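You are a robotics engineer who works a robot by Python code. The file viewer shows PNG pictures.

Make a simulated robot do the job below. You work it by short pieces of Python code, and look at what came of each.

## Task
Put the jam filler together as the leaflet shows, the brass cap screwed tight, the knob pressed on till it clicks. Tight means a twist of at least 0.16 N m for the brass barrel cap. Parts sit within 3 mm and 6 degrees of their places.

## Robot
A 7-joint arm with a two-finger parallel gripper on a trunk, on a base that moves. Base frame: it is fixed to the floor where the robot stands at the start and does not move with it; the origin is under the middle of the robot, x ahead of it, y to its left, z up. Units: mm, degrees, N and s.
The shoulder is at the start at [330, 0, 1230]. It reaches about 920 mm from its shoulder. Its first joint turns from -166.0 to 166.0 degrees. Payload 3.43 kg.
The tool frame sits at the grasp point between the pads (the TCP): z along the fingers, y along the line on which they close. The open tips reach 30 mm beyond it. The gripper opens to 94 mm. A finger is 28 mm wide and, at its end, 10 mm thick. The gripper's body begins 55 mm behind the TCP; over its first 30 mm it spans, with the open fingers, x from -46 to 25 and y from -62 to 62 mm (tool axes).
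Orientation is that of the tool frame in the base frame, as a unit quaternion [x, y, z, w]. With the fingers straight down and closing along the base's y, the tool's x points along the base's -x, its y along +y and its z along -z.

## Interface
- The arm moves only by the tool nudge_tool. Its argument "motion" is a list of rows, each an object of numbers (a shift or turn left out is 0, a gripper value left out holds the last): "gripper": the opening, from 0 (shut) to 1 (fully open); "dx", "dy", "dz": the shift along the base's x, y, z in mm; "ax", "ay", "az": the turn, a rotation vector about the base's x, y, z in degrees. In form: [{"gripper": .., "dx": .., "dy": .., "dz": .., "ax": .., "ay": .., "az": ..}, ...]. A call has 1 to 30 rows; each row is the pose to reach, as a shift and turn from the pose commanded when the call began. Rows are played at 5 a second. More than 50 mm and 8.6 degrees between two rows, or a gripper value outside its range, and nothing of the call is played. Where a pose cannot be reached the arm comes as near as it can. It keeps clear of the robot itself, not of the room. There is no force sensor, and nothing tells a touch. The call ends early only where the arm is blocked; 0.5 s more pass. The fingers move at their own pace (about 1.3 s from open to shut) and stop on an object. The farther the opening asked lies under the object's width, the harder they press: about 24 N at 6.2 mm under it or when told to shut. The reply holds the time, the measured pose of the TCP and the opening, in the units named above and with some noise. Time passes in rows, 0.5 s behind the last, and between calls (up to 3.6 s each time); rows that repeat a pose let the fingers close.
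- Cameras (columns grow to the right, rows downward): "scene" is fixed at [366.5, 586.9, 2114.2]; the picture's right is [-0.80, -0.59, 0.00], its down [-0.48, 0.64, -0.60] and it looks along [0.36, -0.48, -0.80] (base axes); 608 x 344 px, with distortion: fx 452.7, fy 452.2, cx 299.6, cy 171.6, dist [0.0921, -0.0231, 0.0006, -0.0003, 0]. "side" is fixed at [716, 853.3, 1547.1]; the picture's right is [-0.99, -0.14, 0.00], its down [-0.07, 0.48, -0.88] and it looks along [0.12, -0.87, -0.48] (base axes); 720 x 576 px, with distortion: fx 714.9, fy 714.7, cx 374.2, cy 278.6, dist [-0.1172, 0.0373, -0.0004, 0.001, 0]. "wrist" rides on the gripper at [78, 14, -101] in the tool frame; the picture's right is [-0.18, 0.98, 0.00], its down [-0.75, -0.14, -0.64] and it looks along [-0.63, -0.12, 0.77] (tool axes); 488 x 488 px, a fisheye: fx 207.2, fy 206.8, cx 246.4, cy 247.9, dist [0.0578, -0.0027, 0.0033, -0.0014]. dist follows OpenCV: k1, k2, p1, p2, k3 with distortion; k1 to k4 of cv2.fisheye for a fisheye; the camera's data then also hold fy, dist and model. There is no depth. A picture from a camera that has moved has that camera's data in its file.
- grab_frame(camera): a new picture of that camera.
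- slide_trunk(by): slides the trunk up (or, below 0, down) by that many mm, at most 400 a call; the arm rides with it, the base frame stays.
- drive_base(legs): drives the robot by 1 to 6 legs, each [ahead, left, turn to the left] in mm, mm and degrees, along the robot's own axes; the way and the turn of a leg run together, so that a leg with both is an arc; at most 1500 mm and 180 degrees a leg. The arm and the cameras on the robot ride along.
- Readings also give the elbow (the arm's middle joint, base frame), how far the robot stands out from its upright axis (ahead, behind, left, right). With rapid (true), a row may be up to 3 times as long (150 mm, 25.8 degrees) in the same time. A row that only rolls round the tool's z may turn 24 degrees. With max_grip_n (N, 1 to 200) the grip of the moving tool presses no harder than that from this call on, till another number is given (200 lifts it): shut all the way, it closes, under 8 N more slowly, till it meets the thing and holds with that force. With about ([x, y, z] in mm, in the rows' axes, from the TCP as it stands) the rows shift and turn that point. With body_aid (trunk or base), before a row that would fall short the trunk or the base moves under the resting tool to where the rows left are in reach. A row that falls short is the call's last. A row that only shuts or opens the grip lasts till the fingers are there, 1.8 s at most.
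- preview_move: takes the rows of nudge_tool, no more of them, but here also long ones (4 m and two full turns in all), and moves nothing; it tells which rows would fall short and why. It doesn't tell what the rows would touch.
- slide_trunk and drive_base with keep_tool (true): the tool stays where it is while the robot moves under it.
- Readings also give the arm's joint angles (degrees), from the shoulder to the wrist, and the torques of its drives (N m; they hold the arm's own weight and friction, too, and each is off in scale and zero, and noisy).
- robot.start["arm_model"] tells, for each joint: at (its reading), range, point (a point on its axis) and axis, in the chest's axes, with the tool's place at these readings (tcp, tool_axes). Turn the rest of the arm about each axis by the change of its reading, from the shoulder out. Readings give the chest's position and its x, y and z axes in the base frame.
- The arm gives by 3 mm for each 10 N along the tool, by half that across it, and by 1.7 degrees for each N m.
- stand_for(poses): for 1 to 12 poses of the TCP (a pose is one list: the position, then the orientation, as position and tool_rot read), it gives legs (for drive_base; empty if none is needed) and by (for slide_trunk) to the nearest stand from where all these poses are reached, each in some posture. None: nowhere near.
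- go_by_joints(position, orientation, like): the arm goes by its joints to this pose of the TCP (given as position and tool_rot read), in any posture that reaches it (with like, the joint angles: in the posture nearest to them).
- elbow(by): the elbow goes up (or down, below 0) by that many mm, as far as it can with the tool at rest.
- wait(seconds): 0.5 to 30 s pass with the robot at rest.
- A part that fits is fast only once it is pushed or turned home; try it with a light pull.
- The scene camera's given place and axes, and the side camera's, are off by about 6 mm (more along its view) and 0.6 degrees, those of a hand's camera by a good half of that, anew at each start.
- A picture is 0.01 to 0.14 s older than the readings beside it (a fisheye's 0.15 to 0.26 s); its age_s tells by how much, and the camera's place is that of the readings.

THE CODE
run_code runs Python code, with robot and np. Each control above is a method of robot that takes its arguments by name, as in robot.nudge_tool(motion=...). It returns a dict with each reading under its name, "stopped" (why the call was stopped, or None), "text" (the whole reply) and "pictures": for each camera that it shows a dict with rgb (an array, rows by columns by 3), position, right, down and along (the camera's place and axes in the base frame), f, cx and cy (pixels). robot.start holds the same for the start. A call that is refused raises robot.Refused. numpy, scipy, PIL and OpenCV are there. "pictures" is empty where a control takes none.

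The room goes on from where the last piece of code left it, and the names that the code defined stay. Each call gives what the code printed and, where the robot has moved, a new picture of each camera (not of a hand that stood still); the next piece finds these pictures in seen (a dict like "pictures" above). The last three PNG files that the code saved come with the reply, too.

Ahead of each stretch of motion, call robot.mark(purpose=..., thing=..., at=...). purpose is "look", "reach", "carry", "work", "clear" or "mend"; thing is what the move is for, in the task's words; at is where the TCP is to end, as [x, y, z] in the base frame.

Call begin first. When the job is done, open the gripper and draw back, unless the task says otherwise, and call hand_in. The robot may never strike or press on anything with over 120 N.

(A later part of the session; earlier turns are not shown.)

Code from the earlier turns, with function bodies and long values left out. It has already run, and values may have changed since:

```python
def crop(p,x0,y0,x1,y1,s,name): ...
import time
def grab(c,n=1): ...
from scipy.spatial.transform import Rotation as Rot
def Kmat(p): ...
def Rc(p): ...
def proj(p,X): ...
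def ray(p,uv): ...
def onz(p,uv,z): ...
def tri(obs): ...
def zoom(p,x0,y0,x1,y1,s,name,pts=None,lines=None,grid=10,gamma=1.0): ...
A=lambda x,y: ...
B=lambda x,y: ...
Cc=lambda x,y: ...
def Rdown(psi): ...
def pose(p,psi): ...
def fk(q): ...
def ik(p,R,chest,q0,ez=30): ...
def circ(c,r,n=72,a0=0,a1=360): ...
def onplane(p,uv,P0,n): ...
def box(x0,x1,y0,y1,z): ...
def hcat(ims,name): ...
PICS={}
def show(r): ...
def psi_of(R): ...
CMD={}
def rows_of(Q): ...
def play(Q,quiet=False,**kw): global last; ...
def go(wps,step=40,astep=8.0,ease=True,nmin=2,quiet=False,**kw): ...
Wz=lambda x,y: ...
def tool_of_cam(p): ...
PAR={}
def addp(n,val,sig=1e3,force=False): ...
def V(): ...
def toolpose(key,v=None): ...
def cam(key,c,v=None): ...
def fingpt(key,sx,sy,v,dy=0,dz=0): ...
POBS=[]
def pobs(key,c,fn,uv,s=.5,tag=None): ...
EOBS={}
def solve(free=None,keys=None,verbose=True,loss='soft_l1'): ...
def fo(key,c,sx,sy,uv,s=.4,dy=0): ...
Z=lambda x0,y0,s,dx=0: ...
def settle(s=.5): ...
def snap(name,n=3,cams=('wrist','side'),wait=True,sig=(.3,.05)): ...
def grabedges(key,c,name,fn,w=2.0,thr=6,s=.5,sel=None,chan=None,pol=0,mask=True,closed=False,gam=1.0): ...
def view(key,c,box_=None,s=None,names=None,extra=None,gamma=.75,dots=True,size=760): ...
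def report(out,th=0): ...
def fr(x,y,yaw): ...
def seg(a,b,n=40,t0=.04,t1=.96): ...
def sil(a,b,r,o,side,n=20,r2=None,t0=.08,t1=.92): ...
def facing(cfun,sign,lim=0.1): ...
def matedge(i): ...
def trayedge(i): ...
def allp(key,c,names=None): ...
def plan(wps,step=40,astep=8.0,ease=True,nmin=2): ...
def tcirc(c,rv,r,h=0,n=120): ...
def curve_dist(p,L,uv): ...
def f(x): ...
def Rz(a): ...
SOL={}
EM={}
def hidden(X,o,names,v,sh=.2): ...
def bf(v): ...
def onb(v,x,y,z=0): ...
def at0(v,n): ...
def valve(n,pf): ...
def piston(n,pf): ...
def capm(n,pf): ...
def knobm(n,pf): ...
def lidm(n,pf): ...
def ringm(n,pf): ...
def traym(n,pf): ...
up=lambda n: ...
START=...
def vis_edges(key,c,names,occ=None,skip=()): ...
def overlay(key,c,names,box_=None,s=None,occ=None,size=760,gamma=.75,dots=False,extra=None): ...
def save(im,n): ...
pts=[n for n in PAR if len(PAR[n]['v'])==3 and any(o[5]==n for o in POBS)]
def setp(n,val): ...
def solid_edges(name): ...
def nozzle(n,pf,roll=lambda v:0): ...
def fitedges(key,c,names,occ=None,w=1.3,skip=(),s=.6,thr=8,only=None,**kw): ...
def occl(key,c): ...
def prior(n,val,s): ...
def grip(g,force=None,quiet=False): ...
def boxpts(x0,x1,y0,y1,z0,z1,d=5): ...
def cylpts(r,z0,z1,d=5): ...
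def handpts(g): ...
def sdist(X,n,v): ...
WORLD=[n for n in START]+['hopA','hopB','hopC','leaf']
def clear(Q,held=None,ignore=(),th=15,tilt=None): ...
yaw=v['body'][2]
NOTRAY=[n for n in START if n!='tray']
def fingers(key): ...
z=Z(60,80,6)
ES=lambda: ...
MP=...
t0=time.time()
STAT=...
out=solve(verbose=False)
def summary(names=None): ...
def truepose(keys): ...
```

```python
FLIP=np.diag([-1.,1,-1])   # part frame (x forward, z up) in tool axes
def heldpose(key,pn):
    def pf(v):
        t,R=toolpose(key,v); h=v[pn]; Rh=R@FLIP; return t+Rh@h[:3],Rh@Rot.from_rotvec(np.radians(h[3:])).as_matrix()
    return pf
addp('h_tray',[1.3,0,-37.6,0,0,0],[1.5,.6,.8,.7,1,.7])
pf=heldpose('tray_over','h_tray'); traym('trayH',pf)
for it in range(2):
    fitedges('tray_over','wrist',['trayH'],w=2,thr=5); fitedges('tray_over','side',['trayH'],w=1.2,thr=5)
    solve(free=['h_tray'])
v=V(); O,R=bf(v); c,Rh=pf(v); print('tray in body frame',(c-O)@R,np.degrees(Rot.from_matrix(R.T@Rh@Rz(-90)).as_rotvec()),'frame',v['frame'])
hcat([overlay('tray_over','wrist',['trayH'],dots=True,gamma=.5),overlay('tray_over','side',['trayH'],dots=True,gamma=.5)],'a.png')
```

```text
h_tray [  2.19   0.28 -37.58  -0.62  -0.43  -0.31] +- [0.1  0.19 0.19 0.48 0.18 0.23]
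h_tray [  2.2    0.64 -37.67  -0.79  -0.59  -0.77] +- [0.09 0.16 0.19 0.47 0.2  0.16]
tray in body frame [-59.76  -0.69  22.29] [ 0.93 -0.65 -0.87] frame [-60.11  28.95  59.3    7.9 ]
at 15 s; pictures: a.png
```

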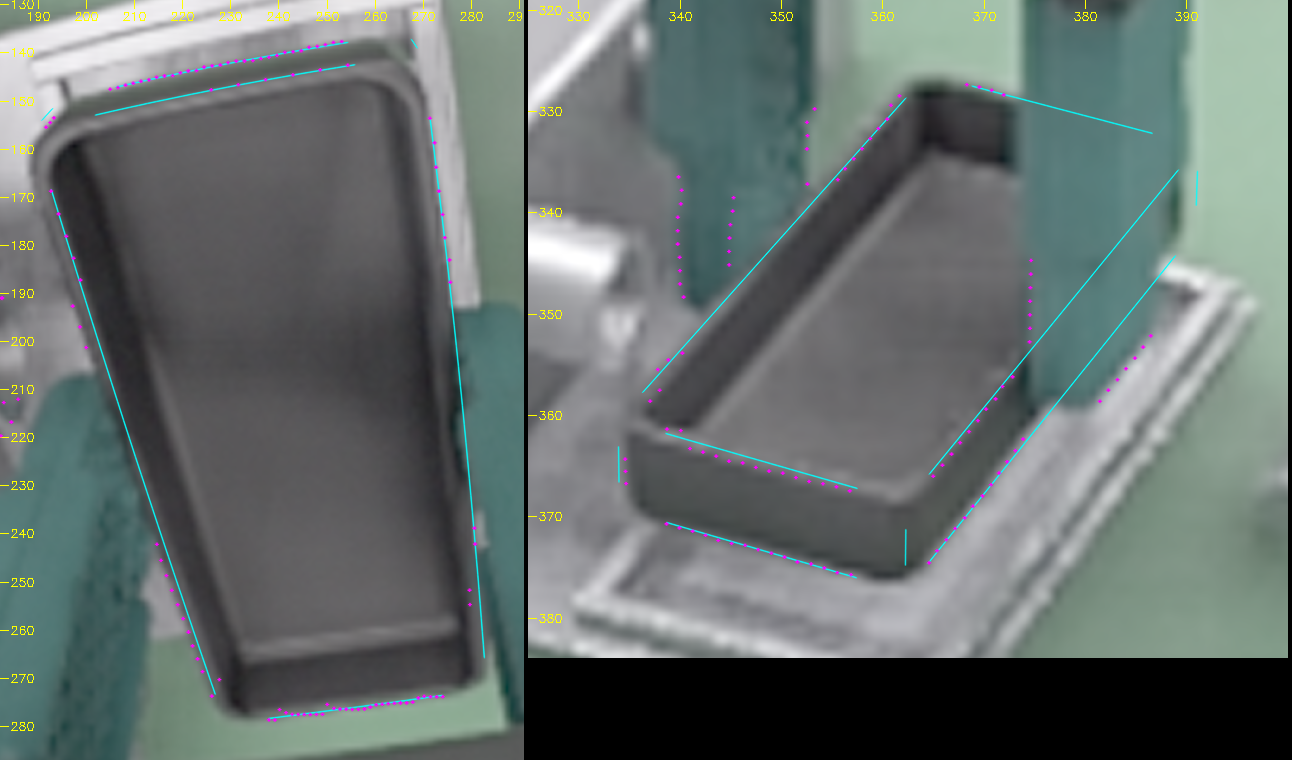

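```python
ref=np.array(PICS['tray_over']['r']['position']); tgt=ref+np.array([-.6,.9,0])
robot.mark(purpose='carry',thing='drip tray',at=[858,-62,909])
r=go([(CMD['p']+[0,0,-11.5],yaw+90+.1)],step=6); print('off',np.array(r['position'])-tgt, 'cam',tool_of_cam(r['pictures']['wrist'])[0]-tool_of_cam(PICS['tray_over']['wrist'])[0] if r['pictures'] else None)
```

```text
{'stopped': None, 't': 15.6, 'position': [858.0, -64.4, 919.4], 'tool_rot': [-0.604, 0.797, 0.002, -0.002], 'finger_gap': 49.2, 'joint angles': [48.2, 91.6, -108.1, 114.8, 83.9, -73.0, -7.2], 'joint torques': [-0.24, 15.31, 10.07, 2.16, -1.02, -0.04, 0.24], 'elbow': [643.9, -313.1, 1223.9]}
cmd [857.44 -62.4  918.5 ] 74.29313556523203 err [ 0.56 -2.    0.9 ] rot err [0.04 0.32 0.02]
off [ -0.4  -0.5 -11.3] cam None
at 16 s; pictures: scene, wrist, side
```

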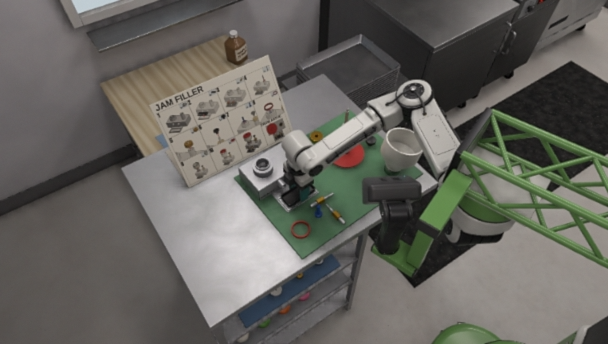

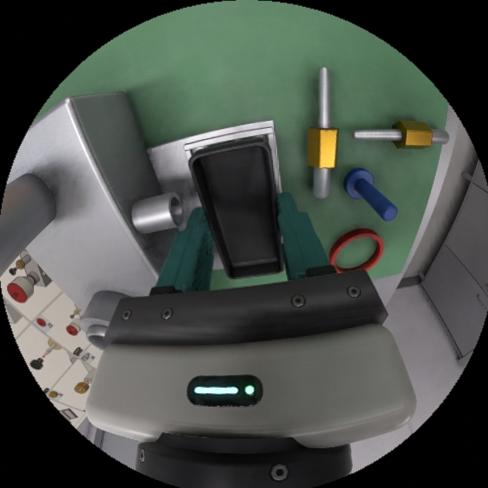

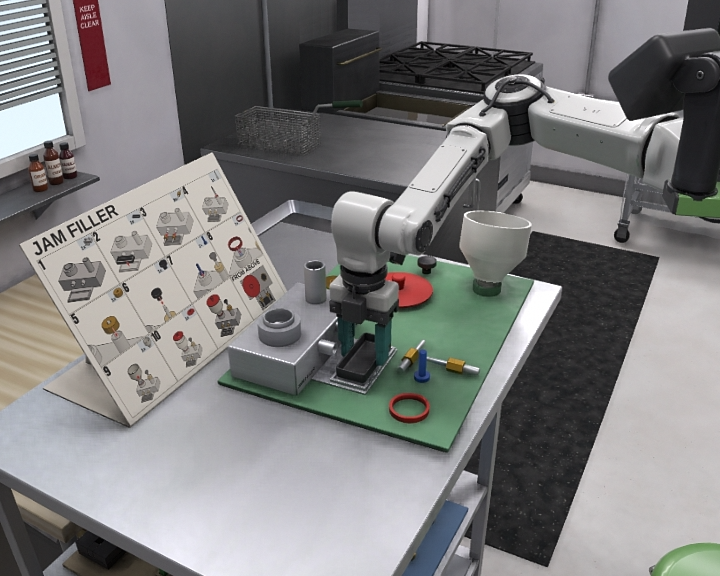

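```python
r=go([(CMD['p']+[.4,.3,-8.7],None)],step=5); print('off',np.array(r['position'])-tgt)
d=snap('tray_in',wait=False,sig=(1,.12))
hcat([zoom(d['wrist'],150,105,310,295,4.5,None,gamma=.7),zoom(d['side'],315,320,410,400,9,None,gamma=.7)],'a.png')
```

```text
{'stopped': None, 't': 16.3, 'position': [857.3, -62.9, 916.5], 'tool_rot': [-0.605, 0.797, 0.001, -0.001], 'finger_gap': 50.0, 'joint angles': [48.1, 91.2, -108.2, 114.5, 83.6, -73.0, -7.3], 'joint torques': [-1.62, 11.86, 5.67, 1.25, -0.49, 0.29, 0.17], 'elbow': [645.6, -309.7, 1222.3]}
cmd [857.84 -62.1  909.8 ] 74.29313556523203 err [-0.54 -0.8   6.7 ] rot err [0.02 0.16 0.11]
off [ -1.1   1.  -14.2]
tool by cam [858.31 -62.12 917.45] - cmd [ 0.46 -0.02  7.65] - reading [1.01 0.78 0.95] rot [0.07 0.21 0.2 ] gap 50.0
at 16 s; pictures: scene, wrist, side, a.png
```

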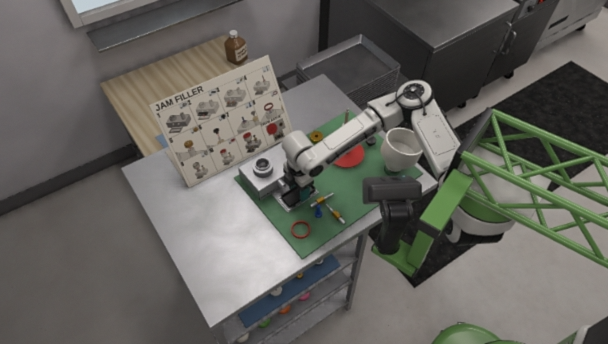

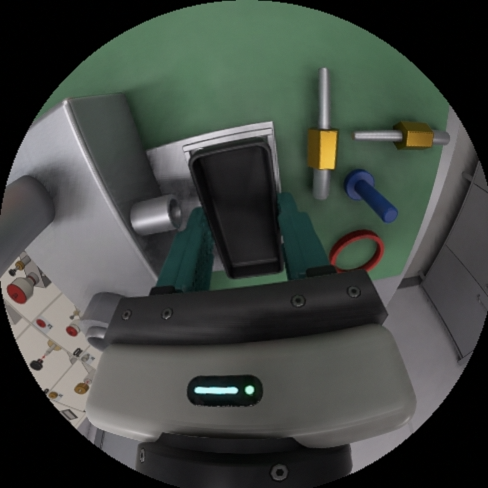

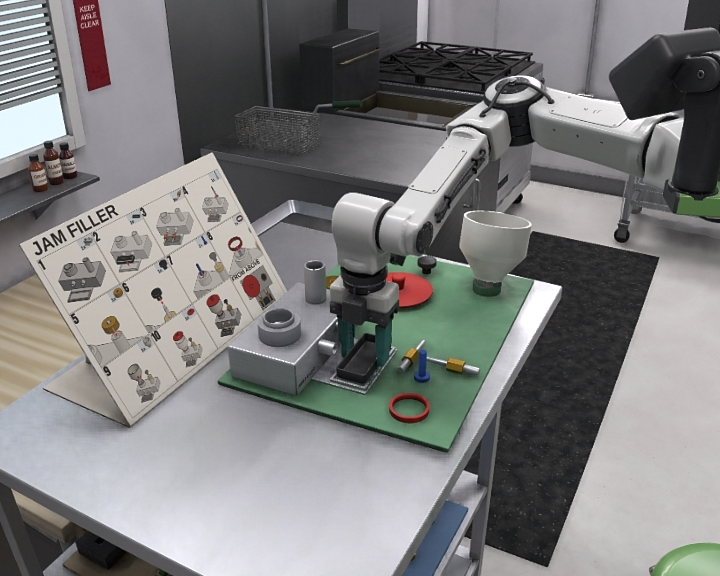

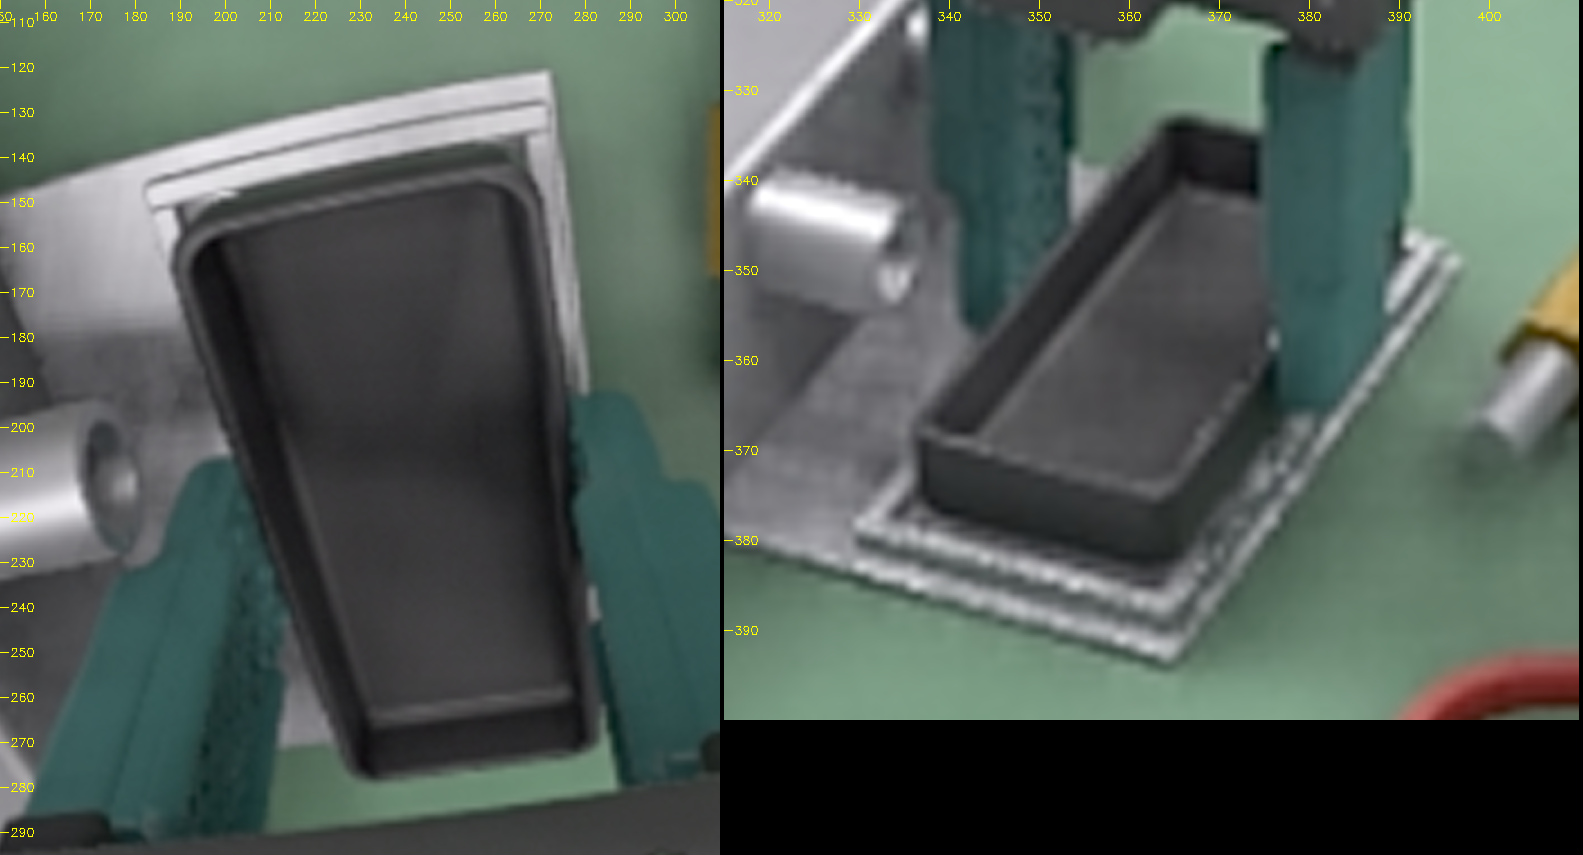

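```python
def locate(key,names,occ,w=(2.5,1.2),sep=2.2,fing=True,extra_free=(),held=()):
    for ww in w:
        n=fitedges(key,'wrist',names,occ,w=ww,sep=sep)
        solve(free=['e_'+key]+list(extra_free),keys=[key],verbose=False)
    print(key,n,'e',PAR['e_'+key]['v'],'+-',PAR['e_'+key]['sd']); truepose([key])
pf=heldpose('tray_in','h_tray'); traym('trayH2',pf)
locate('tray_in',[n for n in STAT if n not in('lidD','pistH','pistR','cap','knobS','knobH')],NOTRAY+['trayH2'])
zoom(PICS['tray_in']['wrist'],175,115,290,215,13,'a.png',gamma=.8)
zoom(PICS['tray_over']['wrist'],175,110,290,210,13,'b.png',gamma=.8)
```

```text
tray_in 700 e [-0.05 -1.53  0.36 -0.08  0.18 -0.02] +- [0.04 0.04 0.05 0.04 0.04 0.02]
tray_in [858.03 -63.72 917.81] -reading [ 0.73 -0.82  1.31] -cam [-0.27 -1.6   0.36] -cmd [ 0.19 -1.62  8.01] rot-cmd [-0.02  0.38  0.18]
at 16 s; pictures: a.png, b.png
```

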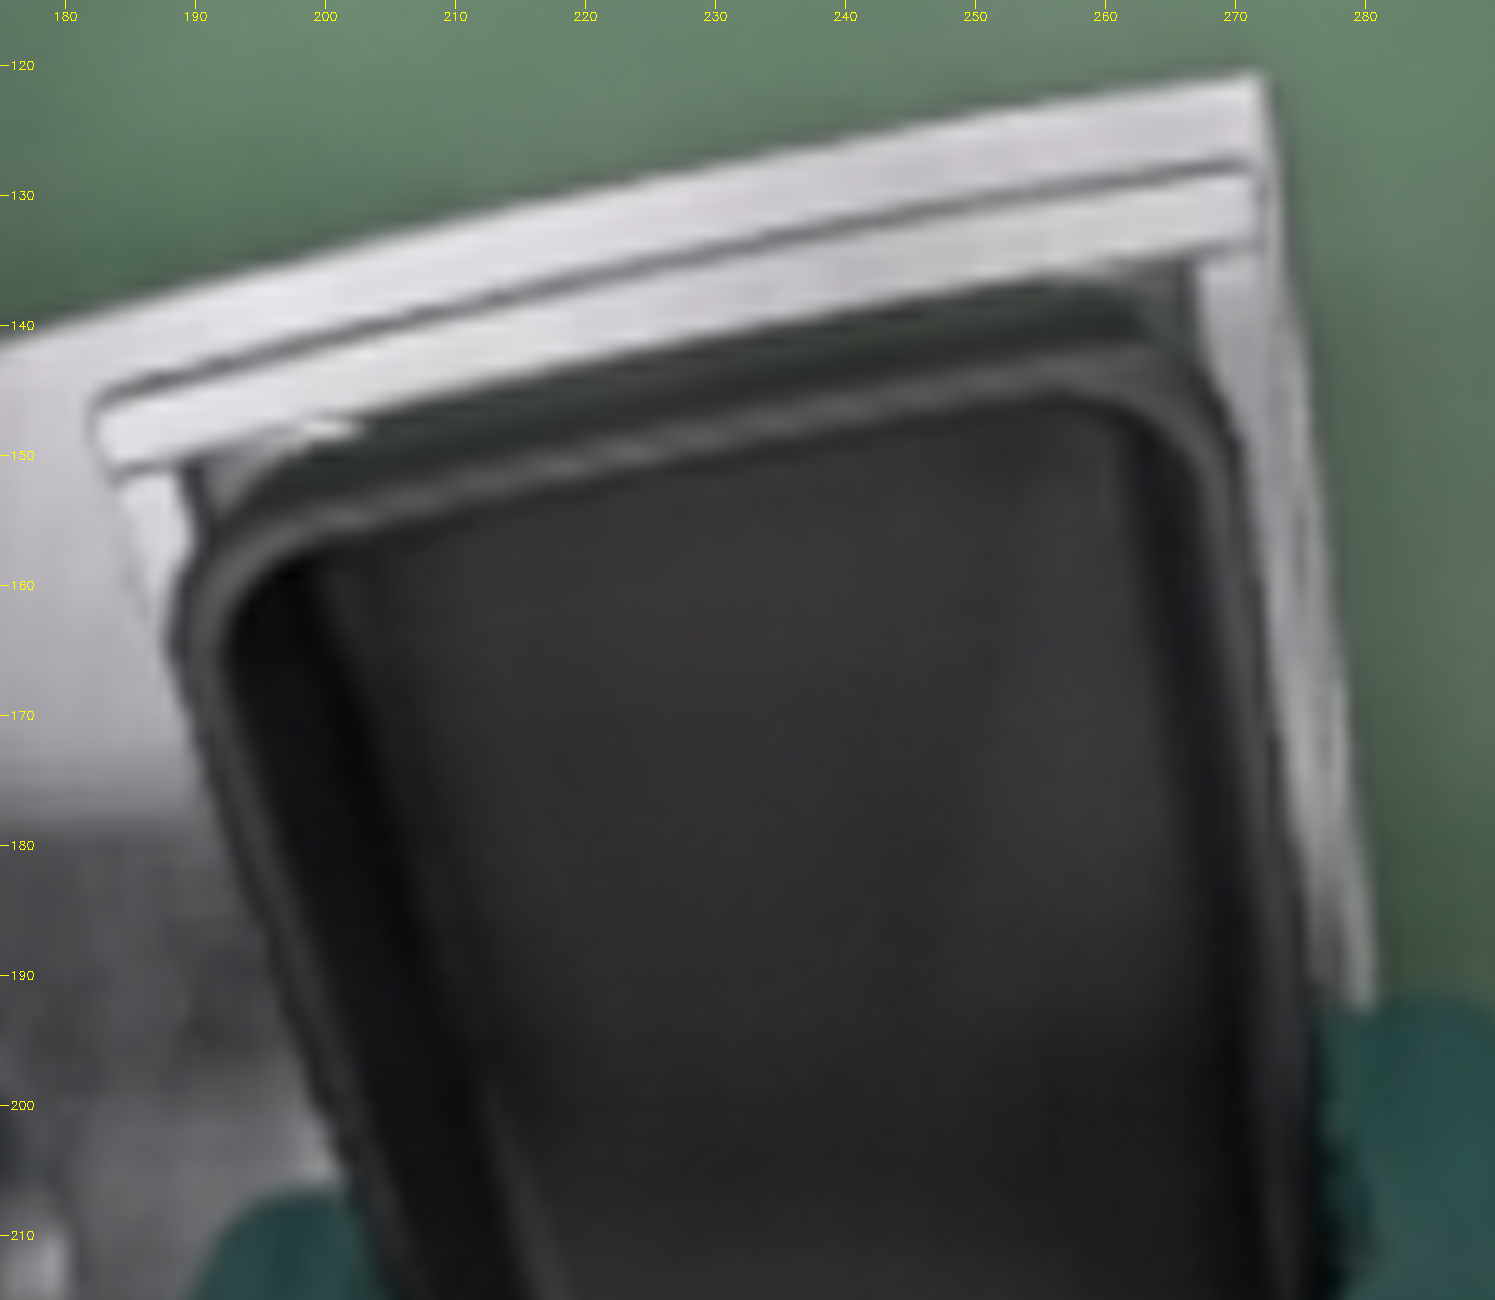

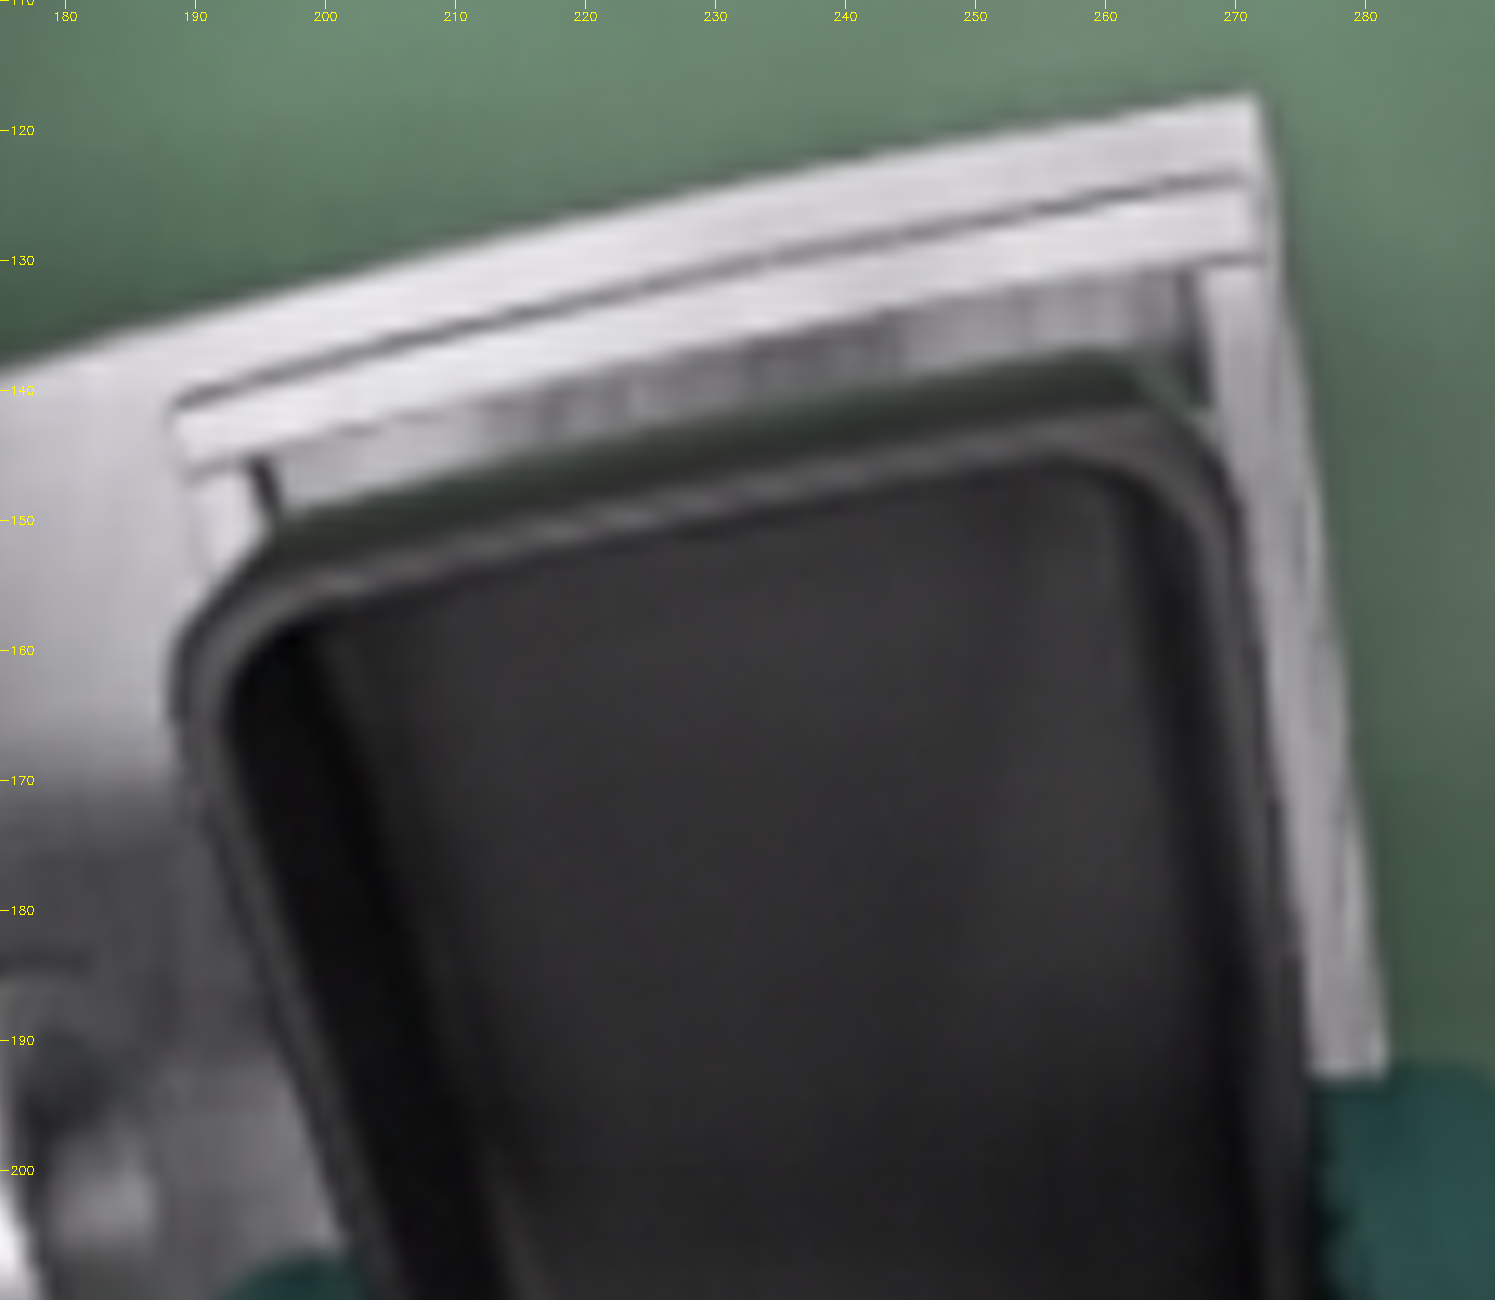

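```python
v=V(); O,R=bf(v); z=Z(175,115,13); c=cam('tray_in','wrist')
print('frame inner',(onz(c,[z(178,468),z(1196,262)],O[2]+7.9)-O)@R); print('frame outer',(onz(c,[z(92,408),z(1258,172)],O[2]+7.9)-O)@R)
z2=Z(175,110,13); c2=cam('tray_over','wrist'); print('frame inner',(onz(c2,[z2(246,458),z2(1198,270)],O[2]+7.9)-O)@R)
cb,Rh=heldpose('tray_in','h_tray')(v); print('tray',(cb-O)@R)
print('tray top outer edges',(onz(c,[z(166,650),z(222,825),z(320,1100),z(1243,470),z(1280,730),z(1310,970),z(500,470),z(900,378)],cb[2]+16.3)-O)@R)
print('tray bottom end',(onz(c,[z(420,405),z(1000,283)],cb[2])-O)@R)
print('side: tray bottom',(onz(cam('tray_in','side'),[Z(315,320,9,724)(*p) for p in[(960,517),(1130,560),(1200,528),(1260,450)]],cb[2]-.7)-O)@R)
print('side: frame inner',(onz(cam('tray_in','side'),[Z(315,320,9,724)(*p) for p in[(888,513),(1163,589)]],O[2]+7.9)-O)@R)
```

```text
frame inner [[-33.55 -55.29   7.9 ]
 [-86.33 -55.31   7.9 ]]
frame outer [[-30.07 -59.53   7.9 ]
 [-89.99 -59.38   7.9 ]]
frame inner [[-33.5  -55.86   7.9 ]
 [-86.26 -55.37   7.9 ]]
tray [-61.65  -1.31  10.16]
tray top outer edges [[-36.02 -50.42  26.46]
 [-35.99 -41.39  26.46]
 [-36.34 -26.11  26.46]
 [-85.69 -48.99  26.46]
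 [-85.84 -36.38  26.46]
 [-85.89 -23.86  26.46]
 [-53.33 -55.08  26.46]
 [-71.46 -55.64  26.46]]
tray bottom end [[-47.21 -55.89  10.16]
 [-76.55 -56.21  10.16]]
side: tray bottom [[-45.96  50.73   9.46]
 [-77.5   49.86   9.46]
 [-84.64  36.91   9.46]
 [-84.98  12.34   9.46]]
side: frame inner [[-33.26  52.88   7.9 ]
 [-85.05  53.03   7.9 ]]
at 16 s; pictures: none, as the robot has not moved
```

```python
robot.mark(purpose='mend',thing='drip tray',at=[859.5,-61,910])
r=play([np.r_[CMD['p']+[.3,.3,6.2],CMD['psi'],0],np.r_[CMD['p']+[1.1,1.9,7.0],CMD['psi'],0]])
d=snap('tray_in2',sig=(1,.12))
pf=heldpose('tray_in2','h_tray'); traym('trayH2',pf)
NEAR=[n for n in STAT if n not in('lidD','pistH','pistR','cap','knobS','knobH')]
locate('tray_in2',NEAR,NOTRAY+['trayH2']); v=V(); print('tray',(pf(v)[0]-O)@R)
zoom(d['wrist'],175,115,290,215,10,'a.png',gamma=.8)
```

```text
{'stopped': None, 't': 16.9, 'position': [858.4, -60.8, 916.5], 'tool_rot': [-0.605, 0.796, 0.003, -0.003], 'finger_gap': 49.4, 'joint angles': [47.8, 91.1, -108.1, 114.3, 83.8, -73.2, -7.2], 'joint torques': [-2.61, 15.81, 11.12, 2.21, -1.08, 0.33, 0.23], 'elbow': [644.9, -310.2, 1222.7]}
cmd [858.94 -60.2  916.8 ] 74.29313556523203 err [-0.54 -0.6  -0.3 ] rot err [0.07 0.48 0.18]
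tool by cam [861.1  -61.42 916.54] - cmd [ 2.15 -1.22 -0.26] - reading [ 2.4  -0.72 -0.06] rot [-0.11  0.38  0.21] gap 49.4
tray_in2 717 e [-1.11 -0.24 -0.04  0.    0.22 -0.09] +- [0.04 0.03 0.05 0.04 0.03 0.02]
tray_in2 [859.75 -61.73 916.5 ] -reading [ 1.05 -1.03 -0.1 ] -cam [-1.34 -0.31 -0.04] -cmd [ 0.81 -1.53 -0.3 ] rot-cmd [-0.1   0.59  0.12]
tray [-60.65   0.98   8.84]
at 17 s; pictures: scene, wrist, side, a.png
```

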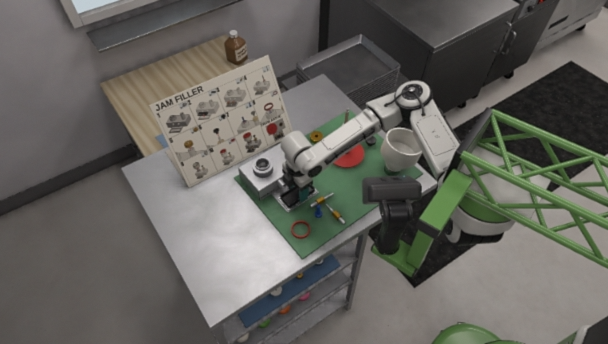

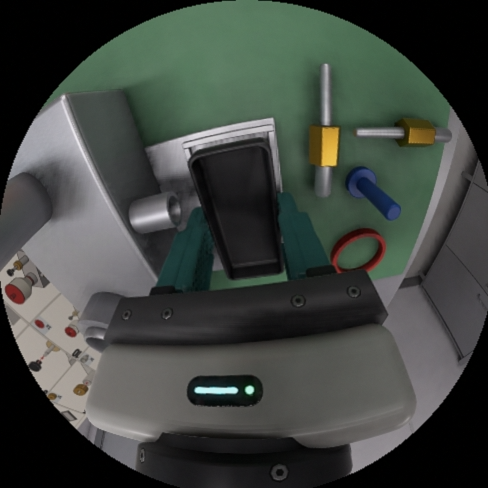

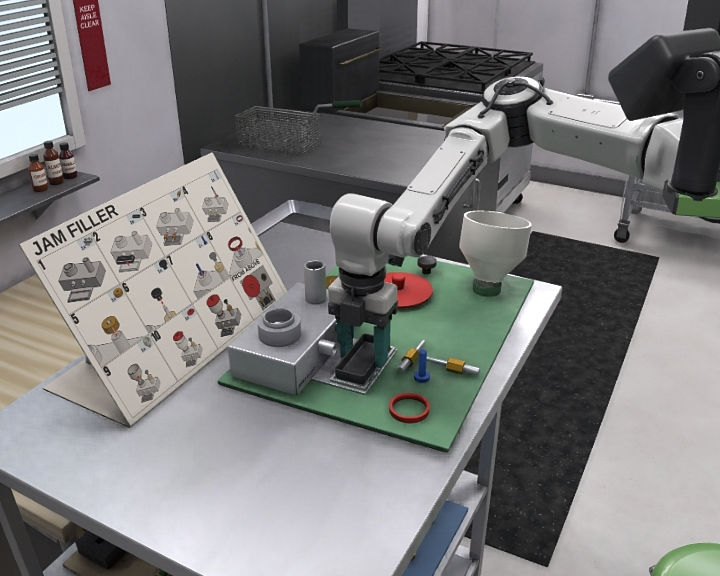

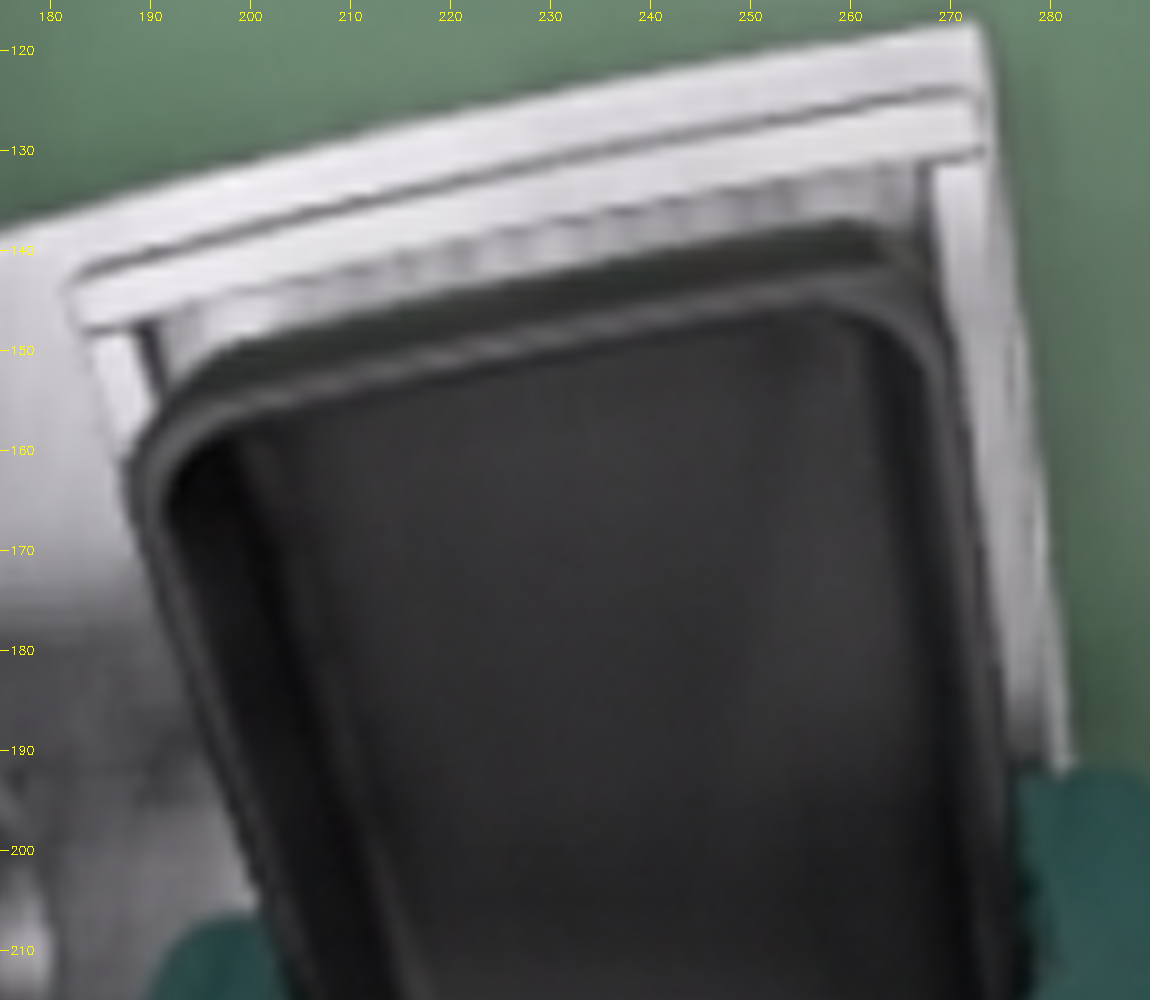

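```python
robot.mark(purpose='carry',thing='drip tray',at=[859,-61.5,910])
dl=R@[.4,-1.1,0]
r=play([np.r_[CMD['p']+dl,CMD['psi'],0],np.r_[CMD['p']+dl+[0,0,-3],CMD['psi'],0],np.r_[CMD['p']+dl+[0,0,-6.8],CMD['psi'],0]])
d=snap('tray_in3',sig=(1,.12))
pf=heldpose('tray_in3','h_tray'); traym('trayH2',pf)
locate('tray_in3',NEAR,NOTRAY+['trayH2']); v=V(); print('tray',(pf(v)[0]-O)@R)
hcat([zoom(d['wrist'],150,105,310,295,4.5,None,gamma=.7),zoom(d['side'],315,320,410,400,9,None,gamma=.7)],'a.png')
```

```text
{'stopped': None, 't': 18.3, 'position': [858.6, -62.1, 911.0], 'tool_rot': [-0.605, 0.796, 0.001, 0.001], 'finger_gap': 49.4, 'joint angles': [48.0, 90.5, -108.7, 114.3, 82.6, -72.7, -7.0], 'joint torques': [0.38, 15.09, 10.67, 2.82, -1.0, -0.05, 0.24], 'elbow': [645.4, -312.5, 1217.8]}
cmd [859.03 -61.36 910.  ] 74.29313556523203 err [-0.43 -0.74  1.  ] rot err [ 0.16 -0.02  0.18]
tool by cam [860.68 -61.5  910.37] - cmd [ 1.66 -0.14  0.37] - reading [ 2.08  0.7  -0.63] rot [0.15 0.04 0.14] gap 49.4
tray_in3 719 e [-1.25 -0.77  0.14 -0.01  0.17  0.  ] +- [0.04 0.03 0.05 0.04 0.04 0.02]
tray_in3 [859.2  -62.34 910.51] -reading [ 0.6  -0.14 -0.49] -cam [-1.48 -0.84  0.14] -cmd [ 0.18 -0.97  0.51] rot-cmd [0.15 0.21 0.14]
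tray [-60.82   0.47   2.87]
at 19 s; pictures: scene, wrist, side, a.png
```

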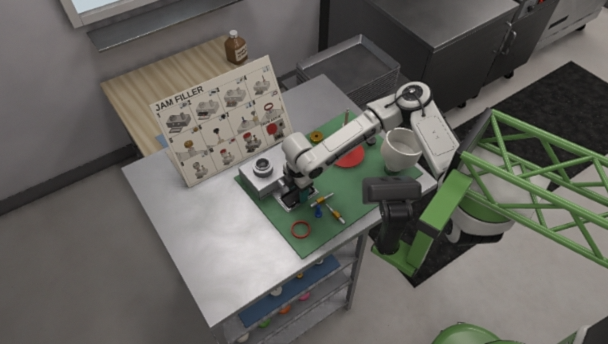

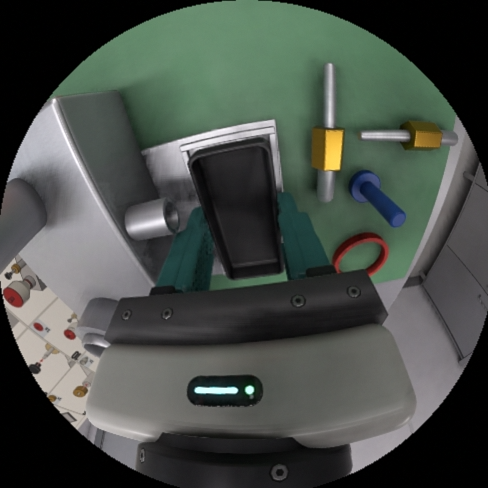

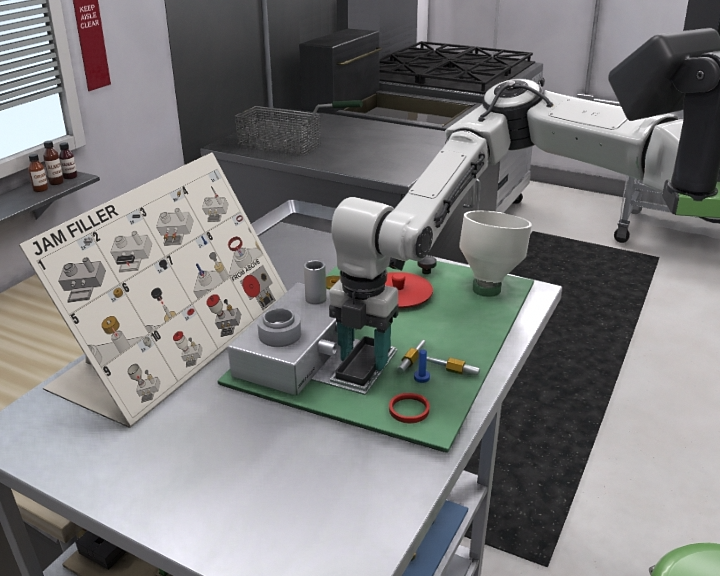

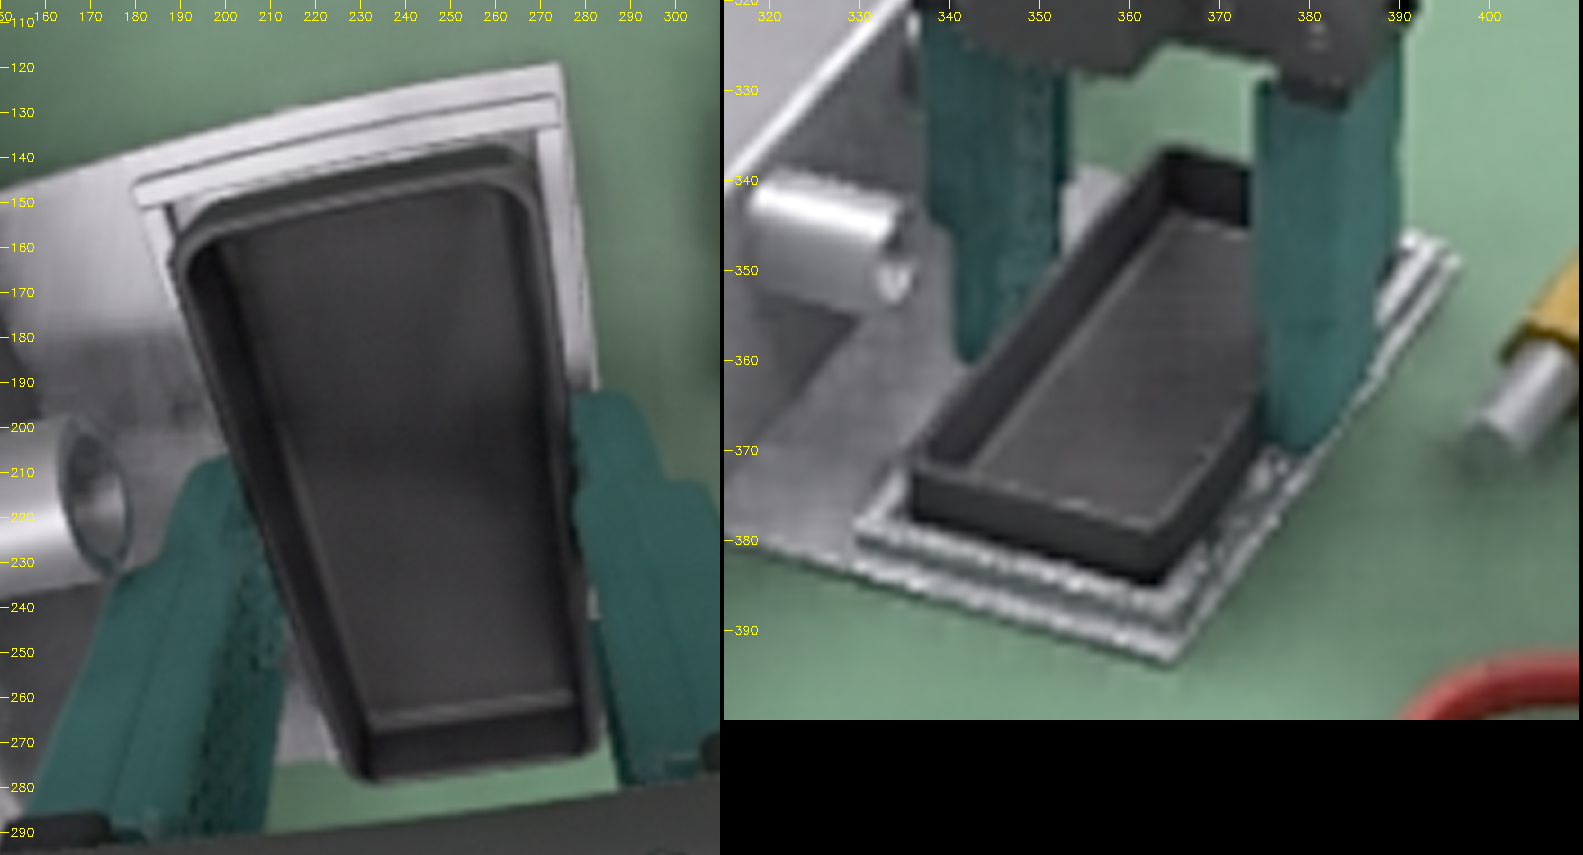

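```python
v=V(); cb,Rh=pf(v); addp('trs',[-60.3,.4,0]); traym('trayS',lambda v:(onb(v,v['trs'][0],v['trs'][1],2.6),Rz(v['body'][2]+90+v['trs'][2])))
WORLD[WORLD.index('tray')]='trayS'
robot.mark(purpose='clear',thing='drip tray',at=[859,-61,960])
grip(58,quiet=True)
n2=at0(v,'n2p')+Rz(v['n2p'][2])@[-5,0,0]; print(n2)
Q=plan([([857,-61.5,950],75,58),([790,-66,972],118,38),([n2[0],n2[1],938],164,38)])
b=clear(Q); assert min(x[0] for x in b.values())>3
play(Q[:2],quiet=True) if False else None
robot.mark(purpose='reach',thing='nozzle',at=[float(n2[0]),float(n2[1]),902])
play(Q); d=snap('n2_hi',sig=(1,.12))
SC=[n for n in WORLD if not n.startswith('hop') and n!='leaf']
locate('n2_hi',NEAR,SC)
save(overlay('n2_hi','wrist',SC,[20,10,470,330],3.4,SC),'a.png')
```

```text
[719.99 -72.49 869.97]
rows 14 clearance: hand-valveS 1.7@11.8, hand-portR 4.5@0.8, hand-trayS 4.6@0.2, hand-portL 6.3@0.2, hand-frame 7.4@0.2, hand-plate 12.7@0.2, hand-body 13.7@0.2, hand-n1S 14.6@0.2
Traceback (most recent call last):
  File "code39", line 8, in <module>
    b=clear(Q); assert min(x[0] for x in b.values())>3
                       ^^^^^^^^^^^^^^^^^^^^^^^^^^^^^^^
AssertionError
at 20 s; pictures: scene, wrist, side
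```

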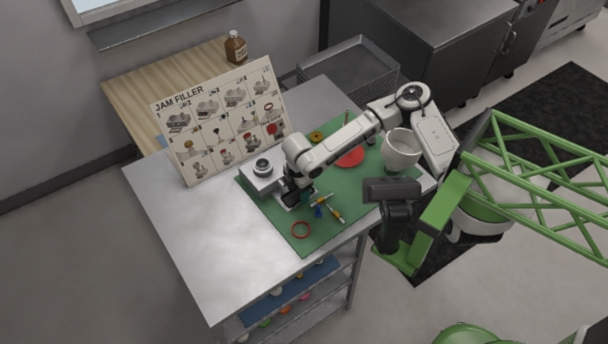

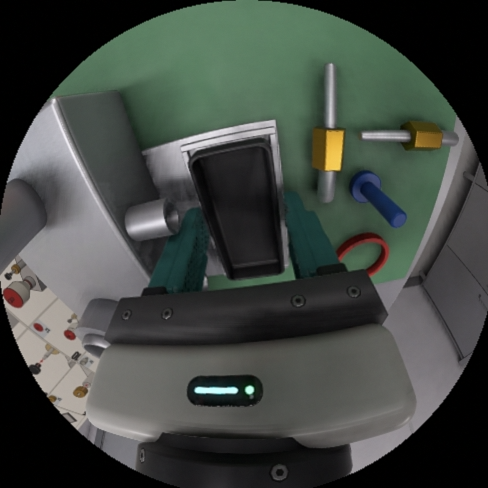

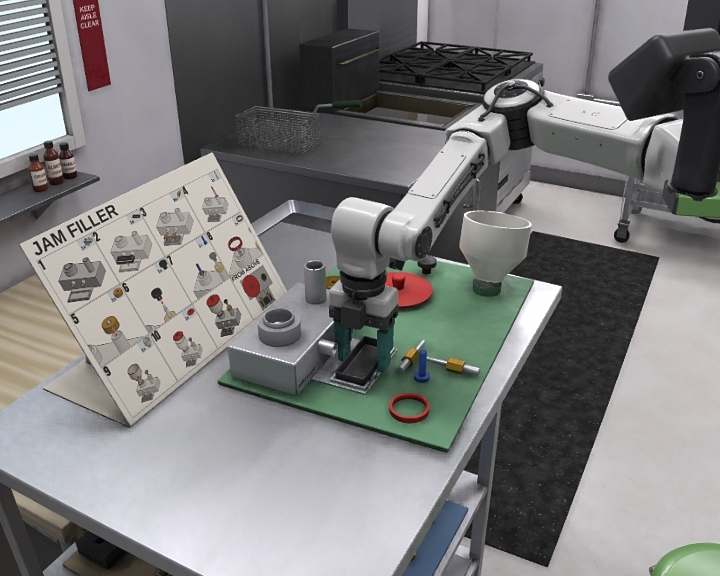

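```python
Q=plan([([857,-61.5,950],75,58),([790,-72,975],115,38),([726,-73,966],158,38),([n2[0],n2[1],935],164,38)])
b=clear(Q); assert min(x[0] for x in b.values())>3
robot.mark(purpose='reach',thing='nozzle',at=[float(n2[0]),float(n2[1]),902])
play(Q); d=snap('n2_hi',sig=(1,.12))
SC=[n for n in WORLD if not n.startswith('hop') and n!='leaf']
locate('n2_hi',NEAR,SC)
save(overlay('n2_hi','wrist',SC,[20,10,470,330],3.4,SC),'a.png')
```

```text
rows 14 clearance: hand-portR 4.3@1.5, hand-trayS 4.6@0.2, hand-portL 6.3@0.2, hand-frame 7.4@0.2, hand-plate 12.7@0.2, hand-body 13.7@0.2, hand-valveS 14.2@12.5, hand-n1S 14.6@0.2
{'stopped': None, 't': 23.1, 'position': [721.8, -72.6, 936.1], 'tool_rot': [0.99, -0.138, -0.002, 0.0], 'finger_gap': 38.3, 'joint angles': [60.5, 96.4, -112.6, 141.9, 76.0, -71.2, -81.7], 'joint torques': [0.02, 12.71, 8.94, 3.51, -0.83, -0.2, 0.22], 'elbow': [581.6, -367.3, 1257.3]}
cmd [719.99 -72.49 935.  ] 164.0 err [ 1.81 -0.11  1.1 ] rot err [0.03 0.23 0.13]
tool by cam [724.21 -72.06 934.98] - cmd [ 4.22  0.43 -0.02] - reading [ 2.31  0.94 -1.42] rot [ 0.09  0.19 -0.01] gap 38.3
n2_hi 595 e [-1.37 -1.37  0.37 -0.23  0.21 -0.02] +- [0.08 0.07 0.11 0.06 0.07 0.04]
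n2_hi [722.91 -73.66 935.35] -reading [ 1.01 -0.66 -1.05] -cam [-1.3  -1.6   0.37] -cmd [ 2.92 -1.17  0.35] rot-cmd [-0.15  0.4  -0.03]
at 24 s; pictures: scene, wrist, side, a.png
```

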